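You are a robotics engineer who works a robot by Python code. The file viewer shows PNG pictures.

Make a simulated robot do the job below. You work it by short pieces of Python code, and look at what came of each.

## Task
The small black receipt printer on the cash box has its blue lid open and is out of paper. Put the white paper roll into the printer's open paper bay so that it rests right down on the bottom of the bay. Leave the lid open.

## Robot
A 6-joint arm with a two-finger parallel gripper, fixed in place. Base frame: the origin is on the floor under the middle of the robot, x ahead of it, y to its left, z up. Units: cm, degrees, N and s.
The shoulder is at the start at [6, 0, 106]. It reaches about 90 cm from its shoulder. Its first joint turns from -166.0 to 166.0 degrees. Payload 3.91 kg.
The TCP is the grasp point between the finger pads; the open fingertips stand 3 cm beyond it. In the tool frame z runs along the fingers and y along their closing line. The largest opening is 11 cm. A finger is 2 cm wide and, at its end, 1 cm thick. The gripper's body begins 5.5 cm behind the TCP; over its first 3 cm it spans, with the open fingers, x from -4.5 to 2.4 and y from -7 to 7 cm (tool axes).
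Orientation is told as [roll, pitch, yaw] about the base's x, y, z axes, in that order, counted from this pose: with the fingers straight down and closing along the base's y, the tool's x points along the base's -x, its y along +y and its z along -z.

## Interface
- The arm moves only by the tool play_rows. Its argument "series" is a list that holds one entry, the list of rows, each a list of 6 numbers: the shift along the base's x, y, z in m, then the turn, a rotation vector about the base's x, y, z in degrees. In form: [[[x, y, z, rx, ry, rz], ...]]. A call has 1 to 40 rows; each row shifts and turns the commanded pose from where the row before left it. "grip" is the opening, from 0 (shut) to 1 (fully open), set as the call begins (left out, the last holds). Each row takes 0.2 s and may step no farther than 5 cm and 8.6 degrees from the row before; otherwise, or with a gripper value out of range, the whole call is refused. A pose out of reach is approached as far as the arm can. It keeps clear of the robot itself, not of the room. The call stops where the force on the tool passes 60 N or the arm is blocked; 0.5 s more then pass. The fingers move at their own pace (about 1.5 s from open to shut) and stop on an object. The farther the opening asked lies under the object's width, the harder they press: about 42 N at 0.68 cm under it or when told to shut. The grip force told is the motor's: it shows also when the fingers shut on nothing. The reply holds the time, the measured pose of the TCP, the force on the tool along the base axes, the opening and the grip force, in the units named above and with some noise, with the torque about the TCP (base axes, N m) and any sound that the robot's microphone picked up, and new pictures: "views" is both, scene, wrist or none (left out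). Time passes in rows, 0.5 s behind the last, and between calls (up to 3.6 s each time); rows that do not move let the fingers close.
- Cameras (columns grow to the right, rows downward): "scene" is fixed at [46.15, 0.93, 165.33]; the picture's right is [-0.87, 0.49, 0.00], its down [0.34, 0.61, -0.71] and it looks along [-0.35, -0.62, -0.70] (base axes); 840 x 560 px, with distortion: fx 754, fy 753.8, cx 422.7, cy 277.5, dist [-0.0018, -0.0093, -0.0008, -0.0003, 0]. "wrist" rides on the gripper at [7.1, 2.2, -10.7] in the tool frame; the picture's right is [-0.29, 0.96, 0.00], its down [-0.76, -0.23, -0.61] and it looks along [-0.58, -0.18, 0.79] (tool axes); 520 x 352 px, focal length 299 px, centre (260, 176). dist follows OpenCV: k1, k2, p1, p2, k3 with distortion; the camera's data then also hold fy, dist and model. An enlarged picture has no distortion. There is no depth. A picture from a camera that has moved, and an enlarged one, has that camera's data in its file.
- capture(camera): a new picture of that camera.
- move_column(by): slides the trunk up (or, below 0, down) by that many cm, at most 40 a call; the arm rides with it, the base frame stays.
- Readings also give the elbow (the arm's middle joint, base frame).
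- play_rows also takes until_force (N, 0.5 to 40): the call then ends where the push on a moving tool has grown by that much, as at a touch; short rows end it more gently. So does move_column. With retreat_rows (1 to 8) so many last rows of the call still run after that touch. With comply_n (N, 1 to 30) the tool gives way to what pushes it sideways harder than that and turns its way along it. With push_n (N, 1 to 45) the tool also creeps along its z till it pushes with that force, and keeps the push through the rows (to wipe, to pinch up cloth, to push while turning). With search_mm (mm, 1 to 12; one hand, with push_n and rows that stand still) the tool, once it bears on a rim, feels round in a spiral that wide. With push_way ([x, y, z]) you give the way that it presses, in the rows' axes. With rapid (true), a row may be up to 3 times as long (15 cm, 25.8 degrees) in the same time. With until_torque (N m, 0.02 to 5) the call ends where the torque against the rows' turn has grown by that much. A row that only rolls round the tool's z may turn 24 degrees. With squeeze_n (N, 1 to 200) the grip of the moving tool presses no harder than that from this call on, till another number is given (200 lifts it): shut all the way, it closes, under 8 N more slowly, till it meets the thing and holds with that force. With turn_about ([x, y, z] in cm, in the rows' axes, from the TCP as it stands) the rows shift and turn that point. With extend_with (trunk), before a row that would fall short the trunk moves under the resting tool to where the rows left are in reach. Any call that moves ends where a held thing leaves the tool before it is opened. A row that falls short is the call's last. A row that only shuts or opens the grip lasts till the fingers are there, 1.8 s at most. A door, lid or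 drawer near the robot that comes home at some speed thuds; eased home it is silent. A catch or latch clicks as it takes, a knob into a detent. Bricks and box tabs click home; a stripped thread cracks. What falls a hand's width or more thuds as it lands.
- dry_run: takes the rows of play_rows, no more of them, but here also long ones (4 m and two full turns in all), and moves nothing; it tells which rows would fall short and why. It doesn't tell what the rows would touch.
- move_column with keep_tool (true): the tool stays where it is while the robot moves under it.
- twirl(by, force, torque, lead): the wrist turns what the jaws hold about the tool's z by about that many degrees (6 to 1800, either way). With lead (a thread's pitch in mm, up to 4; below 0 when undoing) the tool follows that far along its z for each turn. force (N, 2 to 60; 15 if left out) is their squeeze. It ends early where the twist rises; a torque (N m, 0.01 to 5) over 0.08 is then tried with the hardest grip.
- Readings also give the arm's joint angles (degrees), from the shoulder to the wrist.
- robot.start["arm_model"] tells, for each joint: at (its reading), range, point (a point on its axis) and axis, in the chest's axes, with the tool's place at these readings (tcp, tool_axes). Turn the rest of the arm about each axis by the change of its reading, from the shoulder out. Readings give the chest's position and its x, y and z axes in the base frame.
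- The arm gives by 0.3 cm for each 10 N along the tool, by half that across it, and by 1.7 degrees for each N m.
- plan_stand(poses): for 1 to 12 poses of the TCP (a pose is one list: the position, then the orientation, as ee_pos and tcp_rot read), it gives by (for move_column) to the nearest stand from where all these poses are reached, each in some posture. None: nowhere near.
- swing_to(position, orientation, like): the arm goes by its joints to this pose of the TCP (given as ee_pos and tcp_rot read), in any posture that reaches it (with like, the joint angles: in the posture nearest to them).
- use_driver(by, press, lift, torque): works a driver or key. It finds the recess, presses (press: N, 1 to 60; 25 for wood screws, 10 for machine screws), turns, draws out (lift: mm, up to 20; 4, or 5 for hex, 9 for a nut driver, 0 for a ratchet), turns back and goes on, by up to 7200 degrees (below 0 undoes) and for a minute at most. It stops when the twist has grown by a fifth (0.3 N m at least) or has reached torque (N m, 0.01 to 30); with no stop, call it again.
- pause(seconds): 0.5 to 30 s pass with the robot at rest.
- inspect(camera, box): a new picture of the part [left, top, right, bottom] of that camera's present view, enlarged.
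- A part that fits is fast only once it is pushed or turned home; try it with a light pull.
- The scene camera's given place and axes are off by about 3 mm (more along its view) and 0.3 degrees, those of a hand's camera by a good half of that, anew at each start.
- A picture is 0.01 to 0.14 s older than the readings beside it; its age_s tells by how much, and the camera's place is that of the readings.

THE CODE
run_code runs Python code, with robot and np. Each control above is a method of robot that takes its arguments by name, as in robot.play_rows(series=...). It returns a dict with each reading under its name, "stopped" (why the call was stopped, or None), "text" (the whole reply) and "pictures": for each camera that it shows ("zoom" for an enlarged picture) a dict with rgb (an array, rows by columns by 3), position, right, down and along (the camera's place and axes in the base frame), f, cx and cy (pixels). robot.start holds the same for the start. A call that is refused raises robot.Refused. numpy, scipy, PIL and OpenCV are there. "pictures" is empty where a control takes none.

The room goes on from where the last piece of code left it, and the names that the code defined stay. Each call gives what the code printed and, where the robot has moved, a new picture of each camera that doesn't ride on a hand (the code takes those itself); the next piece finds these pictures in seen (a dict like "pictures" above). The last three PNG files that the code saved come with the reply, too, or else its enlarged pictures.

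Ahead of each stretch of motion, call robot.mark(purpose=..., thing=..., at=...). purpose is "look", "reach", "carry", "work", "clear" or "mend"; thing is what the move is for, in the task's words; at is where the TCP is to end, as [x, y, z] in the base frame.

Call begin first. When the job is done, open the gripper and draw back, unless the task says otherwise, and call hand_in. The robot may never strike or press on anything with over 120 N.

Request:
begin()

```text
The code runs in /workdir/runs/start0.
time_s: 0.0
ee_pos: [4.52, -32.29, 125.43]
tcp_rot: [0.0, 0.0, 0.1]
ft_force: [-0.6, 0.7, 0.3]
ft_torque: [0.02, -0.03, 0.0]
gripper_width: 10.99
finger_force: 0.0
joint angles: [92.5, 2.6, 0.0, 76.4, 0.0, 101.0, -92.6]
elbow: [6.27, 1.47, 142.52]
trunk travel left (down, up): [-50.0, 9.0]
chest position: [-0.15, -0.03, 105.97]
chest axes: [[1.0, 0.0002, 0.0003], [-0.0002, 1.0, 0.0], [-0.0003, 0.0, 1.0]]
at 0 s; pictures: scene
```

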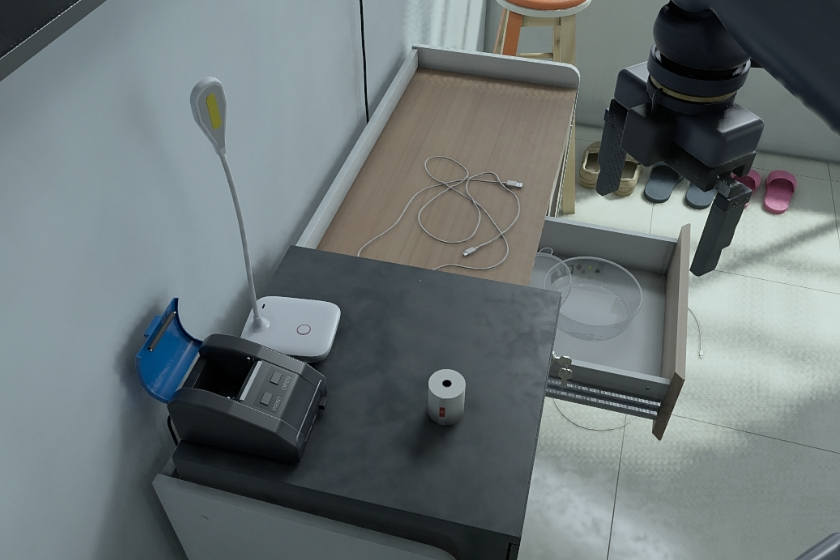

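```python
from PIL import Image
import cv2
print({k:v for k,v in robot.start.items() if k not in('pictures',)})
S=robot.start['pictures']['scene']
print({k:v for k,v in S.items() if k!='rgb'})
r=robot.capture(camera='wrist')
W0=r['pictures']['wrist']
print({k:v for k,v in W0.items() if k!='rgb'})
Image.fromarray(W0['rgb']).save('w0.png')
r=robot.inspect(camera='scene',box=[120,280,350,480]); Z1=r['pictures']['zoom']
print({k:v for k,v in Z1.items() if k!='rgb'},Z1['rgb'].shape)
Image.fromarray(Z1['rgb']).save('z1.png')
r=robot.inspect(camera='scene',box=[390,350,510,450]); Z2=r['pictures']['zoom']
print({k:v for k,v in Z2.items() if k!='rgb'},Z2['rgb'].shape)
Image.fromarray(Z2['rgb']).save('z2.png')
```

```text
{'stopped': None, 'text': 'time_s: 0.0\nee_pos: [4.52, -32.29, 125.43]\ntcp_rot: [0.0, 0.0, 0.1]\nft_force: [-0.6, 0.7, 0.3]\nft_torque: [0.02, -0.03, 0.0]\ngripper_width: 10.99\nfinger_force: 0.0\njoint angles: [92.5, 2.6, 0.0, 76.4, 0.0, 101.0, -92.6]\nelbow: [6.27, 1.47, 142.52]\ntrunk travel left (down, up): [-50.0, 9.0]\nchest position: [-0.15, -0.03, 105.97]\nchest axes: [[1.0, 0.0002, 0.0003], [-0.0002, 1.0, 0.0], [-0.0003, 0.0, 1.0]]', 'time_s': 0.0, 'ee_pos': [4.52, -32.29, 125.43], 'tcp_rot': [0.0, 0.0, 0.1], 'ft_force': [-0.6, 0.7, 0.3], 'ft_torque': [0.02, -0.03, 0.0], 'gripper_width': 10.99, 'finger_force': 0.0, 'joint angles': [92.5, 2.6, 0.0, 76.4, 0.0, 101.0, -92.6], 'elbow': [6.27, 1.47, 142.52], 'trunk travel left (down, up)': [-50.0, 9.0], 'chest position': [-0.15, -0.03, 105.97], 'chest axes': [[1.0, 0.0002, 0.0003], [-0.0002, 1.0, 0.0], [-0.0003, 0.0, 1.0]], 'arm_model': {'at': [92.53, 2.61, 0.0, 76.38, -0.01, 101.0, -92.58], 'range': [[-164.0, 164.0], [-84.0, 118.0], [0.0, 0.0], [2.0, 152.0], [-164.0, 164.0], [-115.0, 115.0], [-172.0, 172.0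]], 'point': [[6.03, 0.0, -16.55], [6.03, 0.01, 0.01], [6.01, -0.49, 10.92], [6.1, 1.34, 36.51], [5.61, -9.77, 35.62], [4.62, -32.18, 39.98], [4.62, -32.18, 32.98]], 'axis': [[-0.0003, 0.0, -1.0], [0.999, -0.0441, -0.0003], [0.0, 0.0, 0.0], [0.999, -0.0441, -0.0003], [-0.0433, -0.9806, 0.191], [0.999, -0.0442, -0.0004], [-0.0005, -0.0002, -1.0]], 'slides': [False, False, False, False, False, False, False], 'tcp': [4.61, -32.18, 19.48], 'tool_axes': [[-1.0, -0.0008, 0.0005], [-0.0008, 1.0, -0.0002], [-0.0005, -0.0002, -1.0]]}}
{'position': array([ 46.15,   0.93, 165.33]), 'right': array([-0.8705,  0.4922,  0.    ]), 'down': array([ 0.345 ,  0.6102, -0.7132]), 'along': array([-0.351 , -0.6208, -0.701 ]), 'f': 754.0, 'cx': 422.7, 'cy': 277.5, 'fy': 753.8, 'dist': array([-0.0018, -0.0093, -0.0008, -0.0003,  0.    ]), 'model': 'radial', 'age_s': 0.132}
{'position': array([ -2.54, -29.87, 136.08]), 'right': array([0.2885, 0.9575, 0.0013]), 'down': array([ 0.7591, -0.2296,  0.6091]), 'along': array([ 0.5834, -0.1749, -0.7931]), 'f': 298.6, 'cx': 260.0, 'cy': 176.0, 'age_s': 0.12}
{'position': array([ 46.15,   0.93, 165.33]), 'right': array([-0.8705,  0.4922,  0.    ]), 'down': array([ 0.345 ,  0.6102, -0.7132]), 'along': array([-0.351 , -0.6208, -0.701 ]), 'f': 2122.7, 'cx': 948.8, 'cy': -7.2, 'age_s': 0.132} (564, 840, 3)
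{'position': array([ 46.15,   0.93, 165.33]), 'right': array([-0.8705,  0.4922,  0.    ]), 'down': array([ 0.345 ,  0.6102, -0.7132]), 'along': array([-0.351 , -0.6208, -0.701 ]), 'f': 4248.8, 'cx': 265.9, 'cy': -409.0, 'age_s': 0.132} (564, 840, 3)
at 0 s; pictures: w0.png, z1.png, z2.png
```

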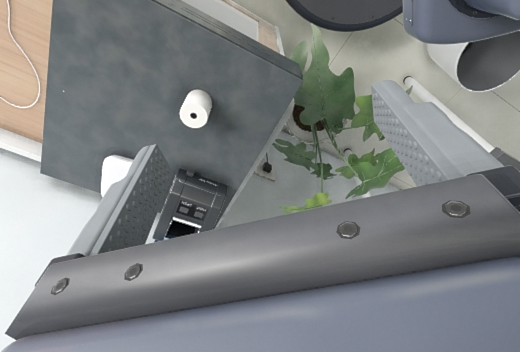

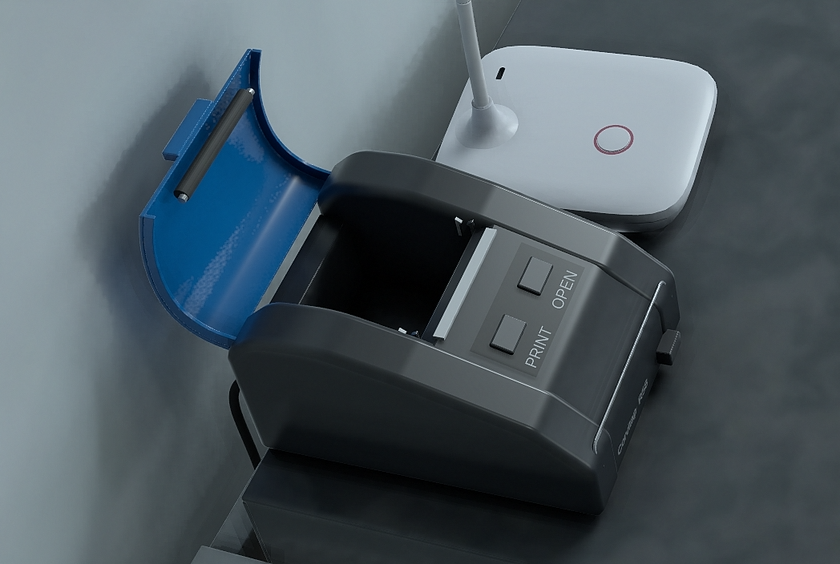

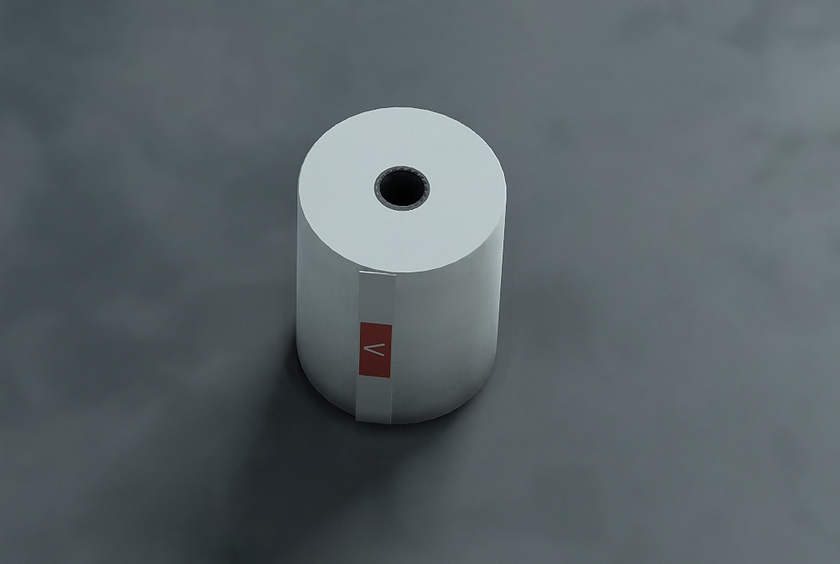

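```python
def zoom(cam,box,name,gamma=1.0):
    r=robot.inspect(camera=cam,box=box); Z=r['pictures']['zoom']
    im=(255*(Z['rgb']/255.)**gamma).astype(np.uint8)
    Image.fromarray(im).save(name); print(name,Z['rgb'].shape,Z['f'],Z['cx'],Z['cy'])
    return Z
WZ1=zoom('wrist',[150,78,240,138],'a.png')
WZ2=zoom('wrist',[130,160,260,248],'b.png',0.7)
Z3=zoom('scene',[165,325,305,420],'c.png',0.5)
```

```text
a.png (352, 520, 3) 1725.0 635.6 568.9
b.png (352, 520, 3) 1194.2 520.0 64.0
c.png (564, 840, 3) 4469.6 1533.1 -281.8
at 0 s; pictures: a.png, b.png, c.png
```

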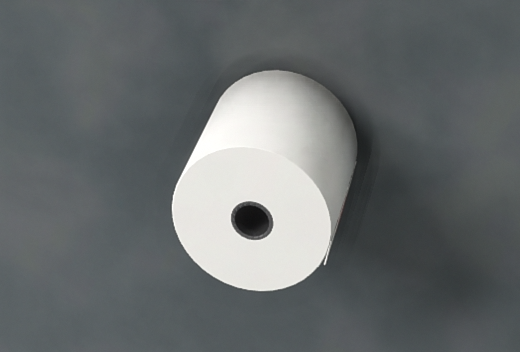

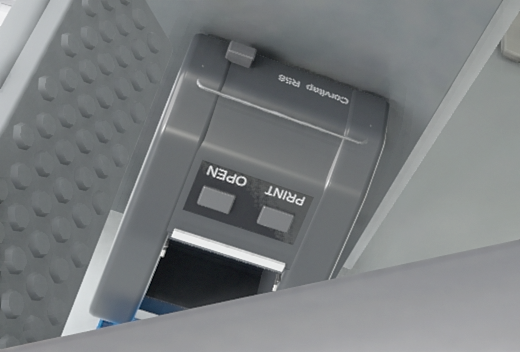

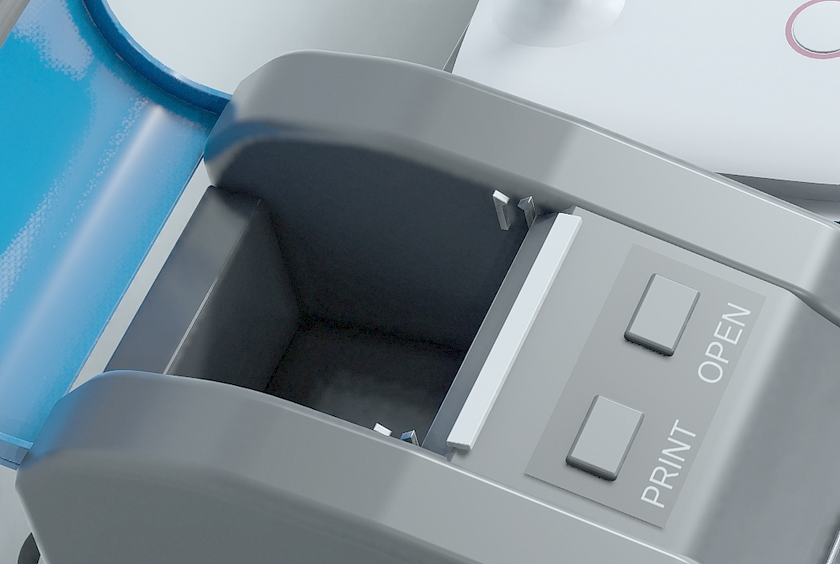

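```python
def ray(P,u,v):
    if 'dist' in P and P.get('dist') is not None:
        K=np.array([[P['f'],0,P['cx']],[0,P.get('fy',P['f']),P['cy']],[0,0,1]])
        x,y=cv2.undistortPoints(np.array([[[u,v]]],float),K,np.array(P['dist']))[0,0]
    else:
        x,y=(u-P['cx'])/P['f'],(v-P['cy'])/P['f']
    d=P['along']+x*P['right']+y*P['down']
    return np.array(P['position'],float),d/np.linalg.norm(d)
def tri(*obs):
    A=np.zeros((3,3));b=np.zeros(3);rs=[ray(*o) for o in obs]
    for o,d in rs:
        M=np.eye(3)-np.outer(d,d);A+=M;b+=M@o
    p=np.linalg.solve(A,b)
    return p,[round(float(np.linalg.norm(np.cross(p-o,d))),2) for o,d in rs]
def onz(P,u,v,z):
    o,d=ray(P,u,v);return o+d*(z-o[2])/d[2]
def proj(P,p):
    q=np.array(p,float)-P['position']
    return np.array([P['cx']+P['f']*(q@P['right'])/(q@P['along']),P['cy']+P['f']*(q@P['down'])/(q@P['along'])])
np.set_printoptions(precision=2,suppress=True)
print('roll top',tri((Z2,402.5,188),(WZ1,252,220)))
print('OPEN',tri((Z3,663,311),(WZ2,216,200)))
print('PRINT',tri((Z3,606,435),(WZ2,276,220)))
print('tear bar far(-y) front',tri((Z3,581,217),(WZ2,174,229)))
print('tear bar near front',tri((Z3,468,447),(WZ2,284,263)))
print('switch',tri((Z1,671,341),(WZ2,241,52)))
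print('cashbox corner A',tri((S,291,246),(W0,41,174)))
print('spec',tri((S,420,280),(W0,64,91)))
print('cashbox corner near front',tri((S,520,538),(W0,302,76)))
```

```text
roll top (array([ 15.51, -46.87,  91.13]), [0.25, 0.25])
OPEN (array([ 33.68, -57.06,  92.32]), [0.27, 0.27])
PRINT (array([ 35.83, -54.69,  92.36]), [0.26, 0.26])
tear bar far(-y) front (array([ 34.37, -59.61,  93.01]), [0.29, 0.29])
tear bar near front (array([ 38.39, -55.29,  92.92]), [0.28, 0.28])
switch (array([ 28.84, -54.59,  87.06]), [0.39, 0.39])
cashbox corner A (array([ 20.82, -85.82,  85.44]), [0.27, 0.27])
spec (array([  6.87, -68.96,  85.5 ]), [0.4, 0.4])
cashbox corner near front (array([ 16.71, -28.25,  84.62]), [0.31, 0.31])
at 0 s; pictures: none, as the robot has not moved
```

```python
Z4=zoom('scene',[110,290,290,410],'a.png',0.6)
Z5=zoom('scene',[520,20,840,290],'b.png',0.6)
Z6=zoom('scene',[155,360,335,480],'c.png',0.55)
```

```text
a.png (564, 840, 3) 3513.8 1458.1 -56.4
b.png (564, 840, 3) 1572.4 -46.2 537.6
c.png (564, 840, 3) 3515.4 1248.9 -383.3
at 0 s; pictures: a.png, b.png, c.png
```

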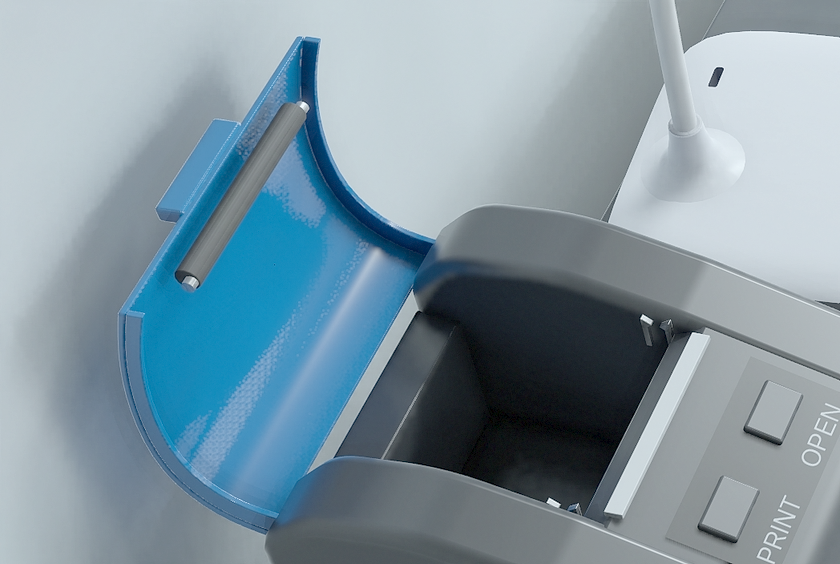

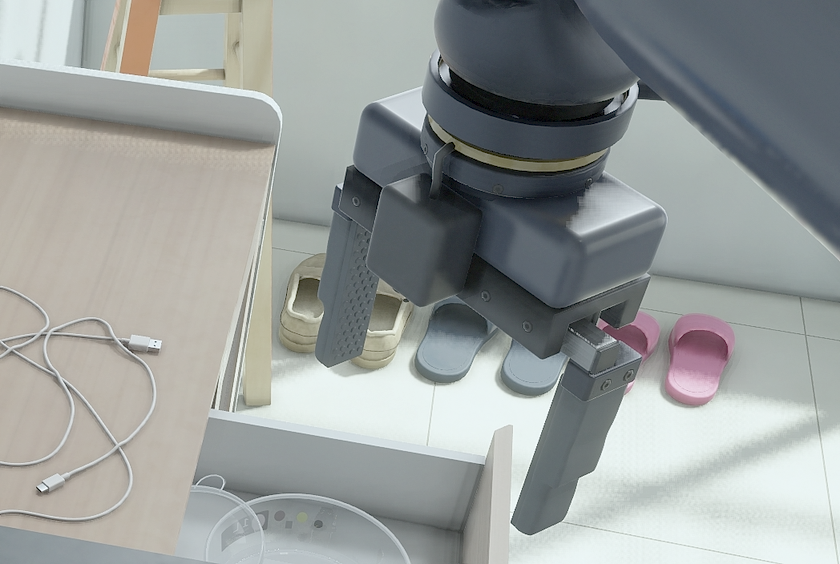

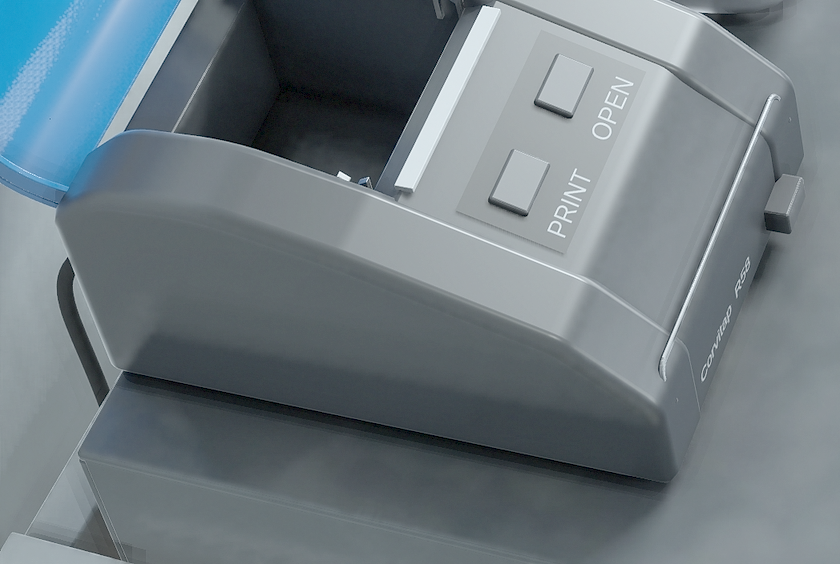

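```python
zt=85.3
a=onz(Z6,122,371,zt);b=onz(Z6,668,482,zt);print(a,b,np.degrees(np.arctan2(*(a-b)[[1,0]])),np.linalg.norm(a-b))
a=onz(Z3,581,217,93);b=onz(Z3,468,447,93);print('tear',a,b,np.degrees(np.arctan2(*(b-a)[[1,0]])),np.linalg.norm(a-b))
a=onz(WZ2,174,229,93);b=onz(WZ2,284,263,93);print('tear w',a,b,np.degrees(np.arctan2(*(b-a)[[1,0]])),np.linalg.norm(a-b))
a=onz(Z4,303,38,100);b=onz(Z4,120,313,100);print('lid',a,b,np.degrees(np.arctan2(*(b-a)[[1,0]])),np.linalg.norm(a-b))
for p in [(291,246),(560,293),(520,538),(173,457)]: print(p,onz(S,*p,zt))
print('roll top scene',onz(Z2,402.5,188,91.1),'wrist',onz(WZ1,252,220,91.1))
for P,pts in [(Z2,[(298,188),(507,190),(402,107),(402,272)]),(WZ1,[(172,213),(331,226),(245,147),(260,291)])]:
    c=onz(P,*( (402.5,188) if P is Z2 else (252,220)),91.1)
    print([round(float(np.linalg.norm(onz(P,*p,91.1)-c)),2) for p in pts])
# bottom of roll
for z in (85,85.3,85.6): print(z,np.linalg.norm((onz(Z2,396,424,z)-onz(Z2,402.5,188,91.1))[:2]),np.linalg.norm((onz(WZ1,278,70,z)-onz(WZ1,252,220,91.1))[:2]))
```

```text
[ 46.34 -59.76  85.3 ] [ 34.99 -49.46  85.3 ] -42.20631646429512 15.32890723359091
tear [ 34.38 -60.    93.  ] [ 38.42 -55.59  93.  ] 47.477331035093506 5.988561572491882
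tear w [ 34.19 -59.27  93.  ] [ 38.11 -54.93  93.  ] 47.87581106726362 5.855239850539331
lid [ 41.11 -68.58 100.  ] [ 47.56 -61.72 100.  ] 46.7617627991351 9.419502895671988
(291, 246) [ 20.71 -86.38  85.3 ]
(560, 293) [-10.04 -57.06  85.3 ]
(520, 538) [ 17.1  -28.29  85.3 ]
(173, 457) [ 47.96 -57.72  85.3 ]
roll top scene [ 15.53 -47.18  91.1 ] wrist [ 15.41 -46.62  91.1 ]
[2.28, 2.28, 2.24, 2.25]
[2.25, 2.23, 2.21, 2.27]
85 1.944296914611324 2.012843438646028
85.3 2.149940034811635 2.131236874608003
85.6 2.3555939363198797 2.2513443831072166
at 0 s; pictures: none, as the robot has not moved
```

```python
from scipy.optimize import least_squares
ang=np.radians(47.5);U=np.array([np.cos(ang),np.sin(ang),0]);Wv=np.array([np.sin(ang),-np.cos(ang),0]);Zv=np.array([0,0,1.])
Os=np.array([36.4,-57.8,0])
def pf(p,O=None):
    O=Os if O is None else O
    q=p-O;return np.array([q@U,q@Wv,q[2]])
def fp(u,w,z,O=None):
    O=Os if O is None else O
    return O+u*U+w*Wv+z*Zv
def onu(P,x,y,u,O=None):
    O=Os if O is None else O
    o,d=ray(P,x,y);t=(u-(o-O)@U)/(d@U);return pf(o+t*d,O)
def sym(P,far,near):
    r=least_squares(lambda x:np.r_[proj(P,fp(-x[0],x[1],x[2]))-far,proj(P,fp(x[0],x[1],x[2]))-near],[3,0,93])
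    return r.x,r.fun
print('lid tip',sym(Z4,(303,38),(120,313)))
print('lid tip inner',sym(Z4,(319,39),(143,316)))
print('roller',sym(Z4,(303,106),(190,284)))
print('tab',sym(Z4,(215,120),(157,208)))
print('clip1',sym(Z3,(499,193),(380,425)))
print('clip2',sym(Z3,(527,199),(410,432)))
print('tear',sym(Z3,(581,217),(468,447)))
print('tear back',sym(Z3,(559,213),(447,442)))
print('bottom near',pf(onz(Z6,122,371,zt)),pf(onz(Z6,668,482,zt)))
for u in (-3.0,-3.1,-3.3):
  print(u)
  for n,p in dict(rear_top_in=(262,200),rear_top_out=(213,187),floor_rear=(303,316),floor_fwd=(462,350),front_top=(531,226),front_top2=(547,212),side_top_rear=(235,128),side_top=(330,128),side2=(400,143),side3=(545,186)).items():
    print('  ',n,onu(Z3,*p,u))
```

```text
lid tip (array([  4.73,  10.76, 100.08]), array([-1.83, -1.18,  1.7 ,  1.1 ]))
lid tip inner (array([  4.7 ,  10.22, 100.14]), array([ 0.63,  0.41, -0.59, -0.38]))
roller (array([ 3.03, 10.04, 99.42]), array([-0.03, -0.02,  0.03,  0.02]))
tab (array([  1.51,  11.52, 100.14]), array([-0.09, -0.06,  0.09,  0.06]))
clip1 (array([ 3.04,  1.79, 93.23]), array([-0.27, -0.14,  0.26,  0.13]))
clip2 (array([ 3.04,  1.17, 93.2 ]), array([ 0.14,  0.07, -0.13, -0.07]))
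tear (array([ 2.99, -0.  , 93.  ]), array([-0.05, -0.02,  0.05,  0.02]))
tear back (array([ 2.98,  0.46, 93.01]), array([ 0.6 ,  0.3 , -0.58, -0.29]))
bottom near [ 5.27  8.66 85.3 ] [ 5.19 -6.67 85.3 ]
-3.0
   rear_top_in [-3.    7.44 91.49]
   rear_top_out [-3.    8.54 91.63]
   floor_rear [-3.    7.33 87.55]
   floor_fwd [-3.    3.64 87.42]
   front_top [-3.    1.21 92.35]
   front_top2 [-3.    0.76 92.94]
   side_top_rear [-3.    7.55 93.82]
   side_top [-3.    5.3  94.42]
   side2 [-3.    3.76 94.35]
   side3 [-3.    0.66 93.81]
-3.1
   rear_top_in [-3.1   7.52 91.35]
   rear_top_out [-3.1   8.61 91.49]
   floor_rear [-3.1  7.4 87.4]
   floor_fwd [-3.1   3.7  87.28]
   front_top [-3.1   1.27 92.22]
   front_top2 [-3.1   0.82 92.8 ]
   side_top_rear [-3.1   7.63 93.68]
   side_top [-3.1   5.37 94.28]
   side2 [-3.1   3.83 94.22]
   side3 [-3.1   0.72 93.67]
-3.3
   rear_top_in [-3.3   7.67 91.07]
   rear_top_out [-3.3   8.77 91.21]
   floor_rear [-3.3   7.55 87.11]
   floor_fwd [-3.3   3.84 86.98]
   front_top [-3.3   1.4  91.94]
   front_top2 [-3.3   0.95 92.53]
   side_top_rear [-3.3   7.78 93.41]
   side_top [-3.3   5.51 94.02]
   side2 [-3.3   3.97 93.95]
   side3 [-3.3   0.85 93.4 ]
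at 0 s; pictures: none, as the robot has not moved
```

```python
WZ3=zoom('wrist',[140,200,227,258],'a.png',0.5)
Z7=zoom('scene',[150,60,330,370],'b.png',0.8)
Z8=zoom('scene',[650,165,800,285],'c.png',0.6)
```

```text
a.png (352, 520, 3) 1784.5 717.2 -140.8
b.png (564, 840, 3) 1371.8 752.4 395.5
c.png (564, 840, 3) 3538.3 -1000.1 528.0
at 0 s; pictures: a.png, b.png, c.png
```

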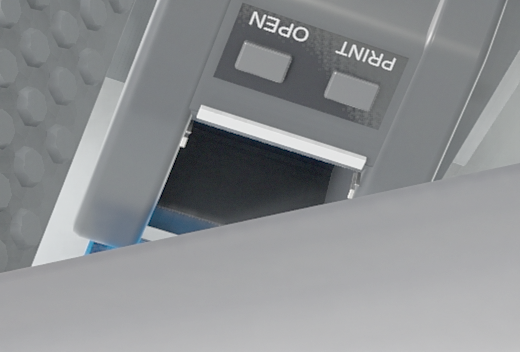

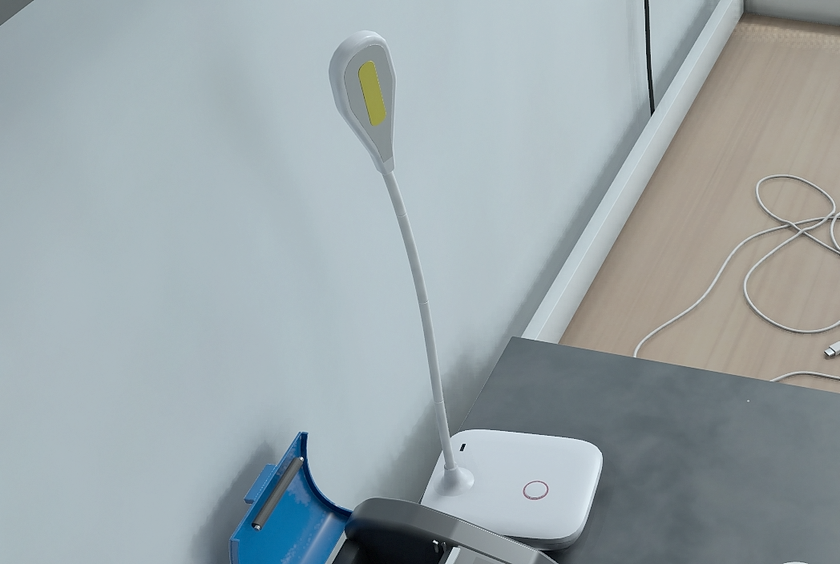

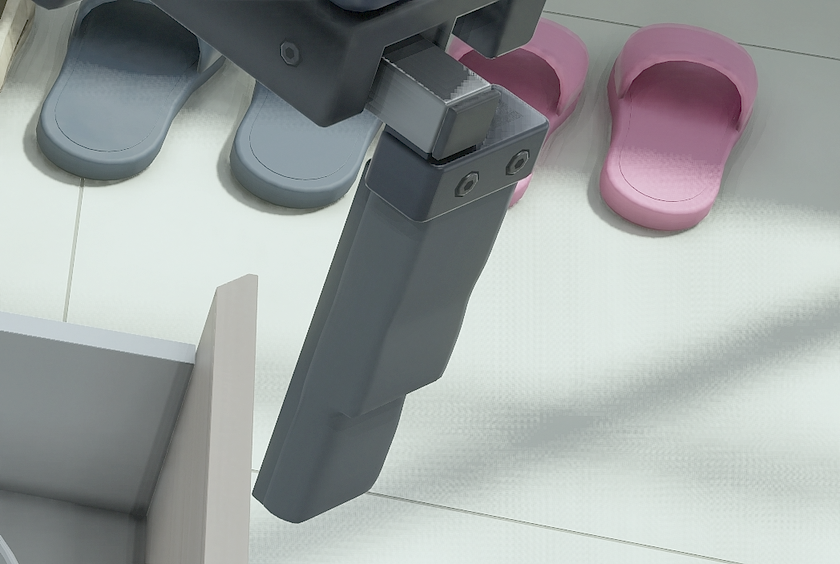

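```python
def onpl(P,x,y,n,p0):
    o,d=ray(P,x,y);return o+d*((np.array(p0)-o)@n)/(d@n)
tcp=np.array([4.52,-32.29,125.43])
for n,p in dict(tip_in=(253,493),tip_out=(297,523),step_in=(339,412),step_out=(357,418),top_out=(419,221),top_in=(364,183),padtop=(366,160)).items():
    print(n,onpl(Z8,*p,np.array([1.,0,0]),tcp+[1,0,0])-tcp)
for q in ([1,5.5,-3],[1,6.5,-3],[-1,6.5,-3]): print(q,proj(Z8,tcp+q))
for q in ([1,-5.5,-3],[1,-6.5,-3],[-1,-5.5,-3]): print(q,proj(Z5,tcp+q))
# block on -x side
for xx in (4.5,):
  for p in [(368,255),(420,305),(438,228),(388,185)]: print(p,onpl(Z5,*p,np.array([1.,0,0]),tcp+[xx,0,0])-tcp)
print('lamp base',pf(onz(Z7,453,483,87.6)),pf(onz(Z7,536,490,87.6)))
for u in (-9,-10.5,-12):
  print(u,[onu(Z7,*p,u) for p in [(450,467),(424,303),(388,172),(365,32)]])
# rear wall in wrist view
Ow=np.array([36.15,-57.1,0])
for u in (-3.1,-3.3):
  print([onu(WZ3,*p,u,Ow) for p in [(157,205),(146,226),(192,119)]])
print(pf(onz(WZ3,192,119,93),Ow),pf(onz(WZ3,362,172,93),Ow),pf(onz(WZ3,200,105,93),Ow),pf(onz(WZ3,367,157,93),Ow))
for p in [(82,228),(140,240)]:print(pf(onz(WZ3,*p,93.7),Ow))
```

```text
tip_in [ 1.    5.48 -2.65]
tip_out [ 1.    6.49 -2.51]
step_in [1.   6.52 0.1 ]
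step_out [1.   6.88 0.25]
top_out [1.   6.71 4.33]
top_in [1.   5.55 4.28]
padtop [1.   5.44 4.67]
[1, 5.5, -3] [248.93 508.69]
[1, 6.5, -3] [290.24 543.94]
[-1, 6.5, -3] [375.5  504.14]
[1, -5.5, -3] [328.91 375.51]
[1, -6.5, -3] [314.31 363.06]
[-1, -5.5, -3] [364.73 361.45]
(368, 255) [ 4.5  -1.51  6.79]
(420, 305) [4.5  1.43 6.41]
(438, 228) [4.5  1.37 9.6 ]
(388, 185) [ 4.5  -1.3   9.86]
lamp base [-12.81   5.33  87.6 ] [-13.56  -1.05  87.6 ]
-9 [array([-9.  ,  2.98, 94.02]), array([ -9.  ,   2.19, 109.36]), array([ -9.  ,   2.64, 119.18]), array([ -9.  ,   2.14, 128.21])]
-10.5 [array([-10.5 ,   3.88,  92.21]), array([-10.5 ,   3.07, 107.94]), array([-10.5 ,   3.53, 118.01]), array([-10.5 ,   3.02, 127.26])]
-12 [array([-12.  ,   4.79,  90.39]), array([-12.  ,   3.95, 106.51]), array([-12.  ,   4.43, 116.83]), array([-12.  ,   3.9 , 126.32])]
[array([-3.1 ,  2.88, 95.21]), array([-3.1 ,  5.16, 94.36]), array([-3.1 , -0.77, 94.38])]
[array([-3.3 , -0.48, 97.97]), array([-3.3 ,  1.64, 97.17]), array([-3.3 , -3.88, 97.2 ])]
[-3.    0.76 93.  ] [ 3.1   0.76 93.  ] [-2.94 -0.02 93.  ] [ 3.01 -0.04 93.  ]
[-5.08  7.07 93.7 ]
[-3.05  6.81 93.7 ]
at 0 s; pictures: none, as the robot has not moved
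```

```python
from scipy.spatial.transform import Rotation as Rot
R0=np.diag([-1.,1,-1])
def Rtool(rpy): return Rot.from_euler('xyz',rpy,degrees=True).as_matrix()@R0
def rpy_of(R): return Rot.from_matrix(R@R0.T).as_euler('xyz',degrees=True)
Rs=Rtool([0,0,0.1])
F1=zoom('wrist',[110,125,200,185],'a.png',0.8)
F2=zoom('wrist',[355,65,445,125],'b.png',0.8)
for q in ([1,-5.5,3],[-1,-5.5,3],[1,-6.5,3],[1,-5.5,2]): print(q,proj(F1,tcp+Rs@q))
for q in ([1,5.5,3],[-1,5.5,3],[1,6.5,3],[1,5.5,2]): print(q,proj(F2,tcp+Rs@q))
im=(255*(Z5['rgb']/255.)**0.6).astype(np.uint8).copy()
def drawbox(im,P,p,R,lo,hi,col):
    import itertools
    C=list(itertools.product(*zip(lo,hi)))
    for i in range(8):
        for j in range(i):
            if bin(i^j).count('1')==1:
                cv2.line(im,tuple(int(round(v)) for v in proj(P,p+R@np.array(C[i]))),tuple(int(round(v)) for v in proj(P,p+R@np.array(C[j]))),col,1,cv2.LINE_AA)
drawbox(im,Z5,tcp,Rs,(-2,-5.3,-7.8),(2,5.3,-5.5),(255,0,0))
drawbox(im,Z5,tcp,Rs,(-2.4,-6.3,-11.5),(2.4,6.3,-8),(0,255,0))
drawbox(im,Z5,tcp,Rs,(-1,5.5,-5.5),(1,6.5,3),(255,255,0))
drawbox(im,Z5,tcp,Rs,(-1,-6.5,-5.5),(1,-5.5,3),(255,255,0))
Image.fromarray(im[60:560,280:720]).resize((880,1000)).save('c.png')
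```

```text
a.png (352, 520, 3) 1725.0 866.7 297.3
b.png (352, 520, 3) 1725.0 -548.9 644.0
[1, -5.5, 3] [225.89  90.56]
[-1, -5.5, 3] [329.23 259.52]
[1, -6.5, 3] [129.33 117.85]
[1, -5.5, 2] [192.07 149.83]
[1, 5.5, 3] [34.77 91.18]
[-1, 5.5, 3] [ 56.16 308.9 ]
[1, 6.5, 3] [163.32  54.84]
[1, 5.5, 2] [ 70.49 138.18]
at 0 s; pictures: a.png, b.png, c.png
```

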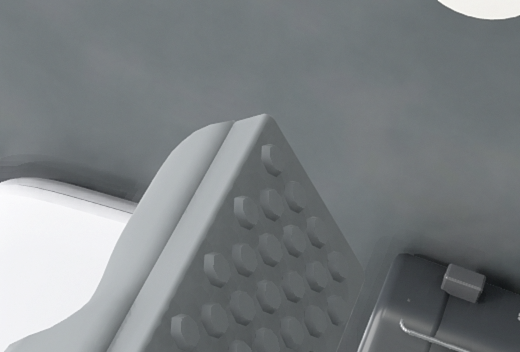

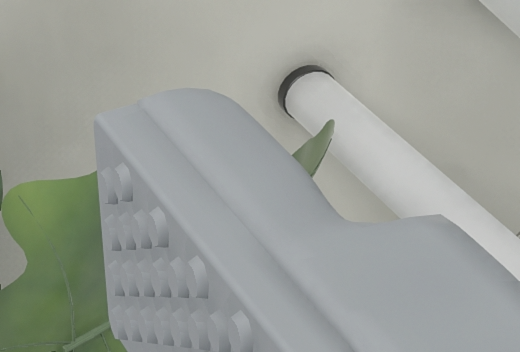

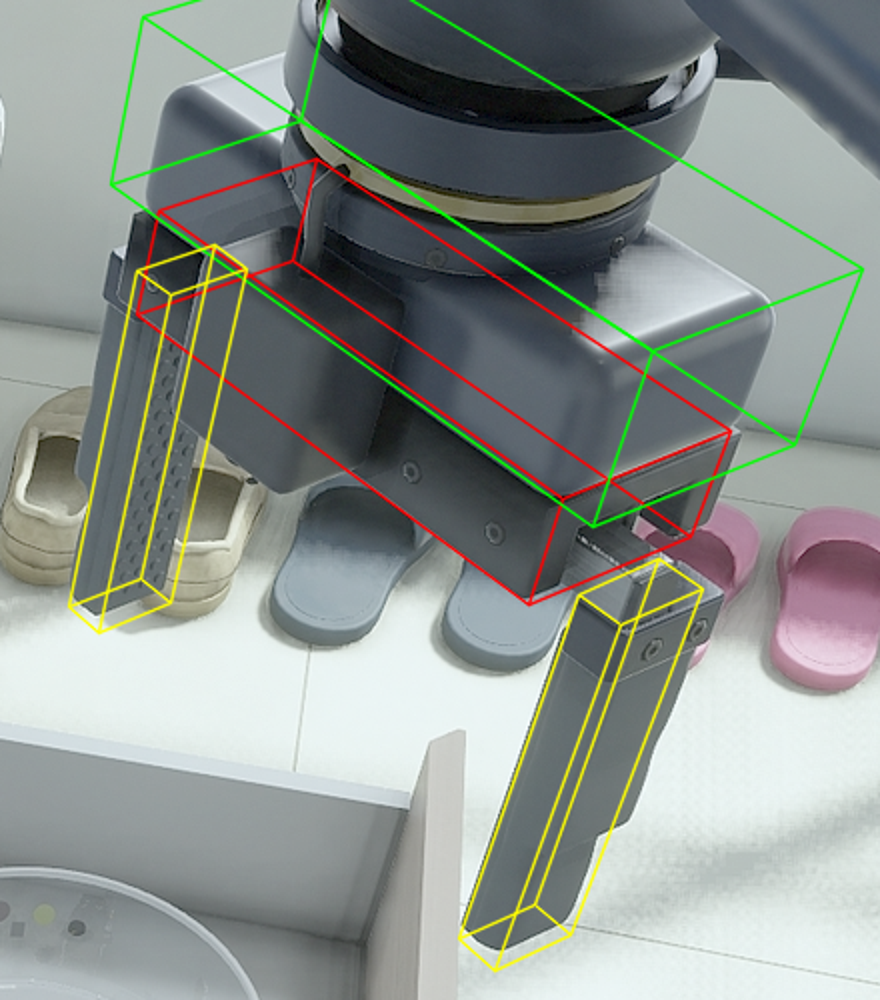

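```python
AM=robot.start['arm_model']
def fk(q,chest=np.array([-0.15,-0.03,105.97])):
    R=np.eye(3);t=np.zeros(3);pts=[]
    for i in range(7):
        ax=np.array(AM['axis'][i]);p=np.array(AM['point'][i]);pts.append(R@p+t+chest)
        if np.linalg.norm(ax)<.5: continue
        Ri=Rot.from_rotvec(ax/np.linalg.norm(ax)*np.radians(q[i]-AM['at'][i])).as_matrix()
        t=t+R@(p-Ri@p);R=R@Ri
    return R@np.array(AM['tcp'])+t+chest,R@np.array(AM['tool_axes']).T,pts
def ik(p,R,q0):
    idx=[0,1,3,4,5,6]
    def f(x):
        q=np.zeros(7);q[idx]=x;pp,RR,_=fk(q)
        return np.r_[pp-p,20*Rot.from_matrix(RR@R.T).as_rotvec()]
    r=least_squares(f,np.array(q0)[idx]);q=np.zeros(7);q[idx]=r.x;return q,np.linalg.norm(r.fun)
def Rgrasp(psi,th):
    a=np.array([np.cos(np.radians(psi)),np.sin(np.radians(psi)),0]);c,s=np.cos(np.radians(th)),np.sin(np.radians(th))
    z=c*a-s*Zv;x=-s*a-c*Zv;return np.c_[x,np.cross(z,x),z]
def Rplace(th,phi,U=U,Wv=Wv):
    c,s=np.cos(np.radians(th)),np.sin(np.radians(th))
    dn=-np.cos(np.radians(phi))*Zv+np.sin(np.radians(phi))*Wv
    z=c*dn-s*U;x=-s*dn-c*U;return np.c_[x,np.cross(z,x),z]
TH=28;PSI=-38;ZC=1.7
roll=np.array([15.45,-46.7,88.25])
Rg=Rgrasp(PSI,TH);pg=roll-ZC*Rg[:,2];ppre=pg-6.5*Rg[:,2]
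Rp=Rplace(TH,13);pp=fp(0,5.1,92.3,Ow)-ZC*Rp[:,2];pab=pp+[0,0,6]-1.5*Wv
def slerp(Ra,Rb,s): return Rot.from_rotvec(s*Rot.from_matrix(Rb@Ra.T).as_rotvec()).as_matrix()@Ra
q=np.array(AM['at'])
keys=[(tcp,Rs),(ppre,Rg),(pg,Rg),(pg+[0,0,5],Rg),(pab,Rp),(pp,Rp)]
for (pa,Ra),(pb,Rb) in zip(keys[:-1],keys[1:]):
    print('seg',np.linalg.norm(pb-pa),np.degrees(Rot.from_matrix(Rb@Ra.T).magnitude()))
    for s in np.linspace(0,1,6)[1:]:
        q,e=ik(pa+s*(pb-pa),slerp(Ra,Rb,s),q);print(q.round(0),round(e,2),fk(q)[2][3].round(0),pf(fk(q)[2][5]).round(0))
def row(pa,Ra,pb,Rb): return [float(v) for v in np.r_[(pb-pa)/100,np.degrees(Rot.from_matrix(Rb@Ra.T).as_rotvec())]]
print(robot.dry_run(series=[[row(*a,*b) for a,b in zip(keys[:-1],keys[1:])]])['text'])
for w in (5,9,13): print(w,[pf(onpl(S,*p,Wv,fp(0,w,0))) for p in [(0,80),(108,0)]])
```

```text
seg 35.174715965718185 71.7644006945071
[ 98.   4.   0.  88.  12.  86. -92.] 0.0 [  6.   1. 142.] [ -5. -43. 139.]
[102.   7.   0.  98.  26.  70. -97.] 0.0 [  6.  -2. 142.] [ -7. -45. 131.]
[ 106.   15.    0.  107.   45.   57. -110.] 0.0 [  4.  -6. 142.] [ -8. -47. 122.]
[ 108.   27.    0.  113.   71.   51. -132.] 0.0 [  2. -13. 140.] [ -8. -48. 112.]
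[ 109.   44.    0.  114.   97.   57. -156.] 0.0 [ -2. -22. 134.] [ -8. -48. 102.]
seg 6.499999999999999 0.0
[ 107.   46.    0.  113.   99.   56. -156.] 0.0 [ -1. -23. 134.] [ -8. -47. 101.]
[ 105.   47.    0.  112.  101.   56. -157.] 0.0 [ -0. -24. 133.] [ -8. -46. 101.]
[ 103.   48.    0.  111.  103.   55. -157.] 0.0 [  0. -25. 132.] [ -8. -45. 100.]
[ 101.   50.    0.  110.  105.   55. -158.] 0.0 [  1. -25. 132.] [ -8. -44.  99.]
[ 100.   51.    0.  109.  107.   54. -158.] 0.0 [  1. -26. 131.] [ -8. -42.  99.]
seg 5.0 0.0
[ 100.   49.    0.  109.  106.   54. -156.] 0.0 [  2. -25. 132.] [ -8. -42. 100.]
[ 100.   47.    0.  110.  105.   53. -155.] 0.0 [  2. -24. 133.] [ -8. -42. 101.]
[ 100.   46.    0.  110.  104.   53. -153.] 0.0 [  2. -24. 134.] [ -8. -42. 102.]
[ 100.   44.    0.  110.  103.   53. -151.] 0.0 [  2. -23. 134.] [ -8. -42. 103.]
[ 100.   42.    0.  110.  101.   52. -149.] 0.0 [  2. -22. 135.] [ -8. -42. 104.]
seg 28.57417237837953 110.46573171412486
[  89.   38.    0.  103.   85.   37. -141.] 0.0 [  6. -20. 136.] [ -6. -34. 109.]
[  78.   38.    0.   92.   50.   28. -116.] 0.0 [ 10. -20. 137.] [ -4. -26. 113.]
[ 68.  41.   0.  79.  10.  34. -89.] 0.0 [ 14. -20. 135.] [  0. -17. 116.]
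[ 60.  48.   0.  64. -14.  47. -81.] 0.0 [ 18. -22. 133.] [  5.  -9. 117.]
[ 53.  58.   0.  46. -29.  62. -87.] 0.0 [ 23. -23. 128.] [ 11.  -1. 117.]
seg 6.18465843842649 0.0
[ 53.  59.   0.  45. -29.  61. -86.] 0.0 [ 24. -24. 127.] [ 11.  -1. 116.]
[ 53.  60.   0.  45. -29.  60. -86.] 0.0 [ 24. -24. 127.] [ 11.  -1. 115.]
[ 53.  61.   0.  45. -30.  59. -85.] 0.0 [ 24. -24. 126.] [ 11.  -1. 114.]
[ 53.  63.   0.  44. -30.  59. -85.] 0.0 [ 25. -25. 125.] [ 11.  -0. 113.]
[ 53.  64.   0.  43. -30.  58. -84.] 0.0 [ 25. -25. 124.] [ 11.   0. 111.]
every row is in reach
5 [array([ 12.47,   5.  , 139.59]), array([ -1.18,   5.  , 139.05])]
9 [array([  8.48,   9.  , 136.84]), array([ -6.63,   9.  , 136.25])]
13 [array([  4.48,  13.  , 134.1 ]), array([-12.08,  13.  , 133.45])]
at 0 s; pictures: scene
```

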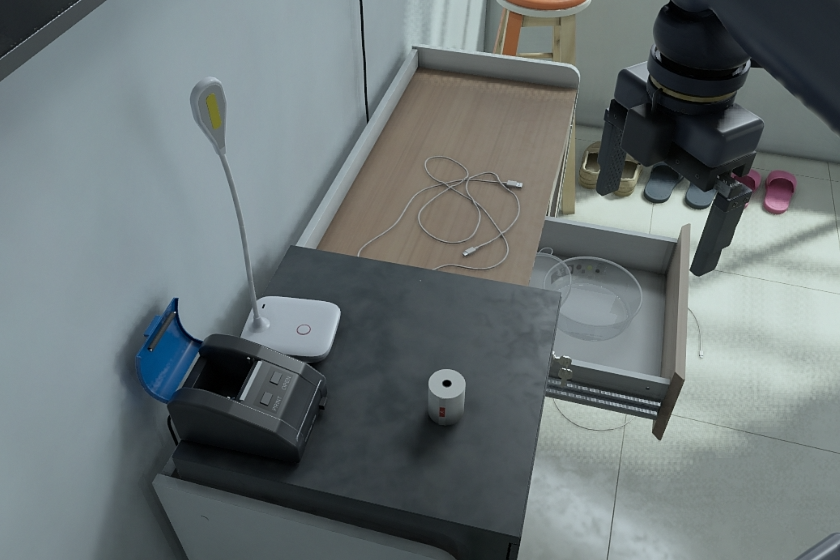

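```python
cmd=[tcp.copy(),Rs.copy()]
def ease(s): return 0.5*s+0.5*(3*s*s-2*s**3)
def rows_path(poses):
    out=[];pa,Ra=cmd
    for pb,Rb in poses:
        out.append(row(pa,Ra,pb,Rb));pa,Ra=pb,Rb
    return out
def line(pb,Rb,n):
    pa,Ra=cmd
    return [(pa+ease(s)*(pb-pa),slerp(Ra,Rb,ease(s))) for s in np.linspace(0,1,n+1)[1:]]
def go(poses,**k):
    r=robot.play_rows(series=[rows_path(poses)],**k)
    cmd[0],cmd[1]=poses[-1][0].copy(),poses[-1][1].copy()
    print(r['text']);print('aim',cmd[0],rpy_of(cmd[1]))
    return r
robot.mark(purpose='reach',thing='white paper roll',at=[float(v) for v in pg])
r1=go(line(ppre,Rg,14),grip=0.66,views='both')
W1=r1['pictures']['wrist'];S1=r1['pictures']['scene']
Image.fromarray(W1['rgb']).resize((1040,704),Image.BICUBIC).save('a.png')
Z9=zoom('scene',[400,290,700,490],'b.png',0.7)
```

```text
time_s: 3.3
ee_pos: [9.69, -42.25, 92.15]
tcp_rot: [0.0, -62.0, -37.8]
ft_force: [-0.8, -0.8, -0.9]
ft_torque: [0.01, 0.02, 0.0]
gripper_width: 7.31
finger_force: 0.0
joint angles: [108.6, 44.3, 0.0, 114.2, 96.8, 57.0, -155.8]
elbow: [-1.45, -22.22, 134.1]
joints allow a turn about the tool's z of: [320.0, -10.0]
trunk travel left (down, up): [-50.0, 9.0]
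chest position: [-0.17, -0.08, 105.98]
chest axes: [[1.0, 0.0, 0.0005], [0.0, 1.0, 0.0005], [-0.0005, -0.0005, 1.0]]
aim [  9.74 -42.24  92.1 ] [ -0. -62. -38.]
b.png (564, 840, 3) 2107.8 63.4 -33.1
at 3 s; pictures: scene, a.png, b.png
```

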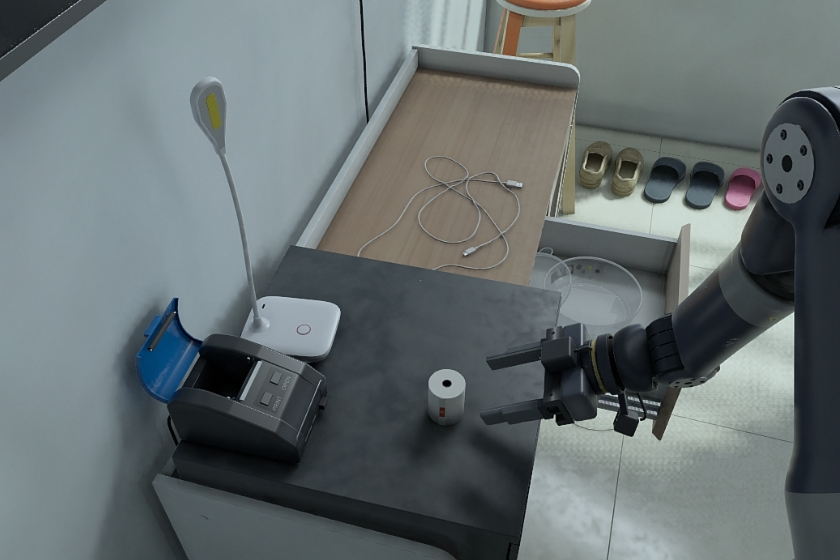

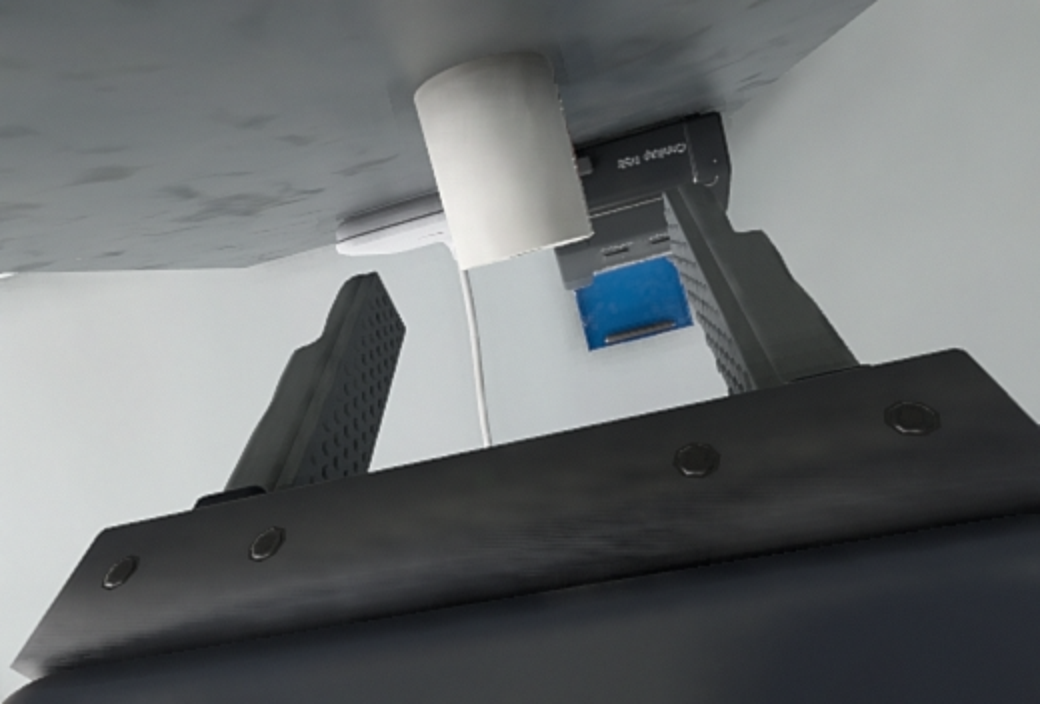

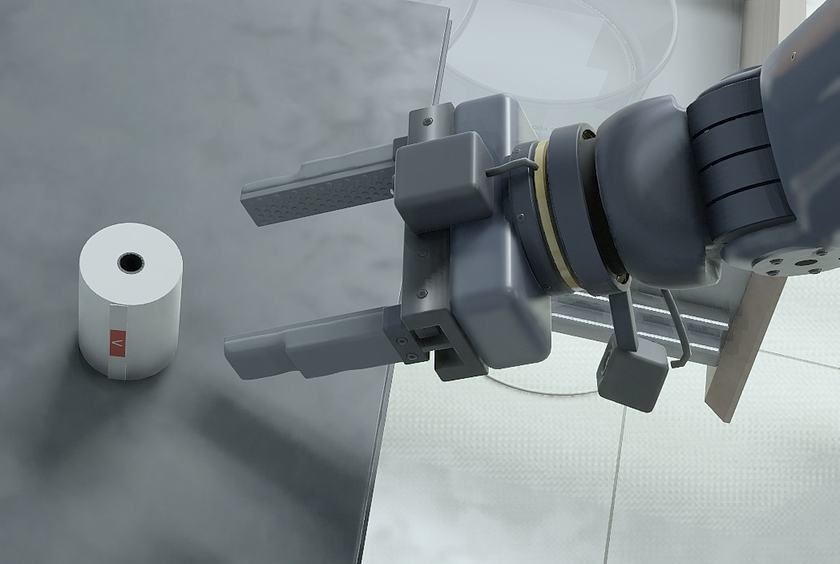

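```python
def zoom2(cam,box,name,gamma=1.0):
    r=robot.inspect(camera=cam,box=box); Z=r['pictures']['zoom']
    im=(255*(Z['rgb']/255.)**gamma).astype(np.uint8)
    im=cv2.resize(im,None,fx=2,fy=2,interpolation=cv2.INTER_CUBIC)
    Image.fromarray(im).save(name)
    Z=dict(Z);Z['rgb']=im;Z['f']*=2;Z['cx']=Z['cx']*2+.5;Z['cy']=Z['cy']*2+.5
    Z['tcp']=np.array(r['ee_pos']) if 'ee_pos' in r else None;Z['rot']=r.get('tcp_rot')
    print(name,im.shape,Z['f'],Z['cx'],Z['cy'],Z['position'],Z['tcp'],Z['rot'])
    return Z
A1=zoom2('wrist',[160,15,370,170],'a.png',0.8)
A2=zoom2('wrist',[250,50,400,185],'b.png',0.6)
A3=zoom('scene',[415,335,555,435],'c.png',0.7)
```

```text
a.png (704, 1040, 3) 1356.0 497.7 731.7 [  0.96 -32.53  90.7 ] None None
b.png (704, 1040, 3) 1556.8 181.5 657.5 [  0.96 -32.53  90.7 ] None None
c.png (564, 840, 3) 4245.4 68.8 -323.8
at 3 s; pictures: a.png, b.png, c.png
```

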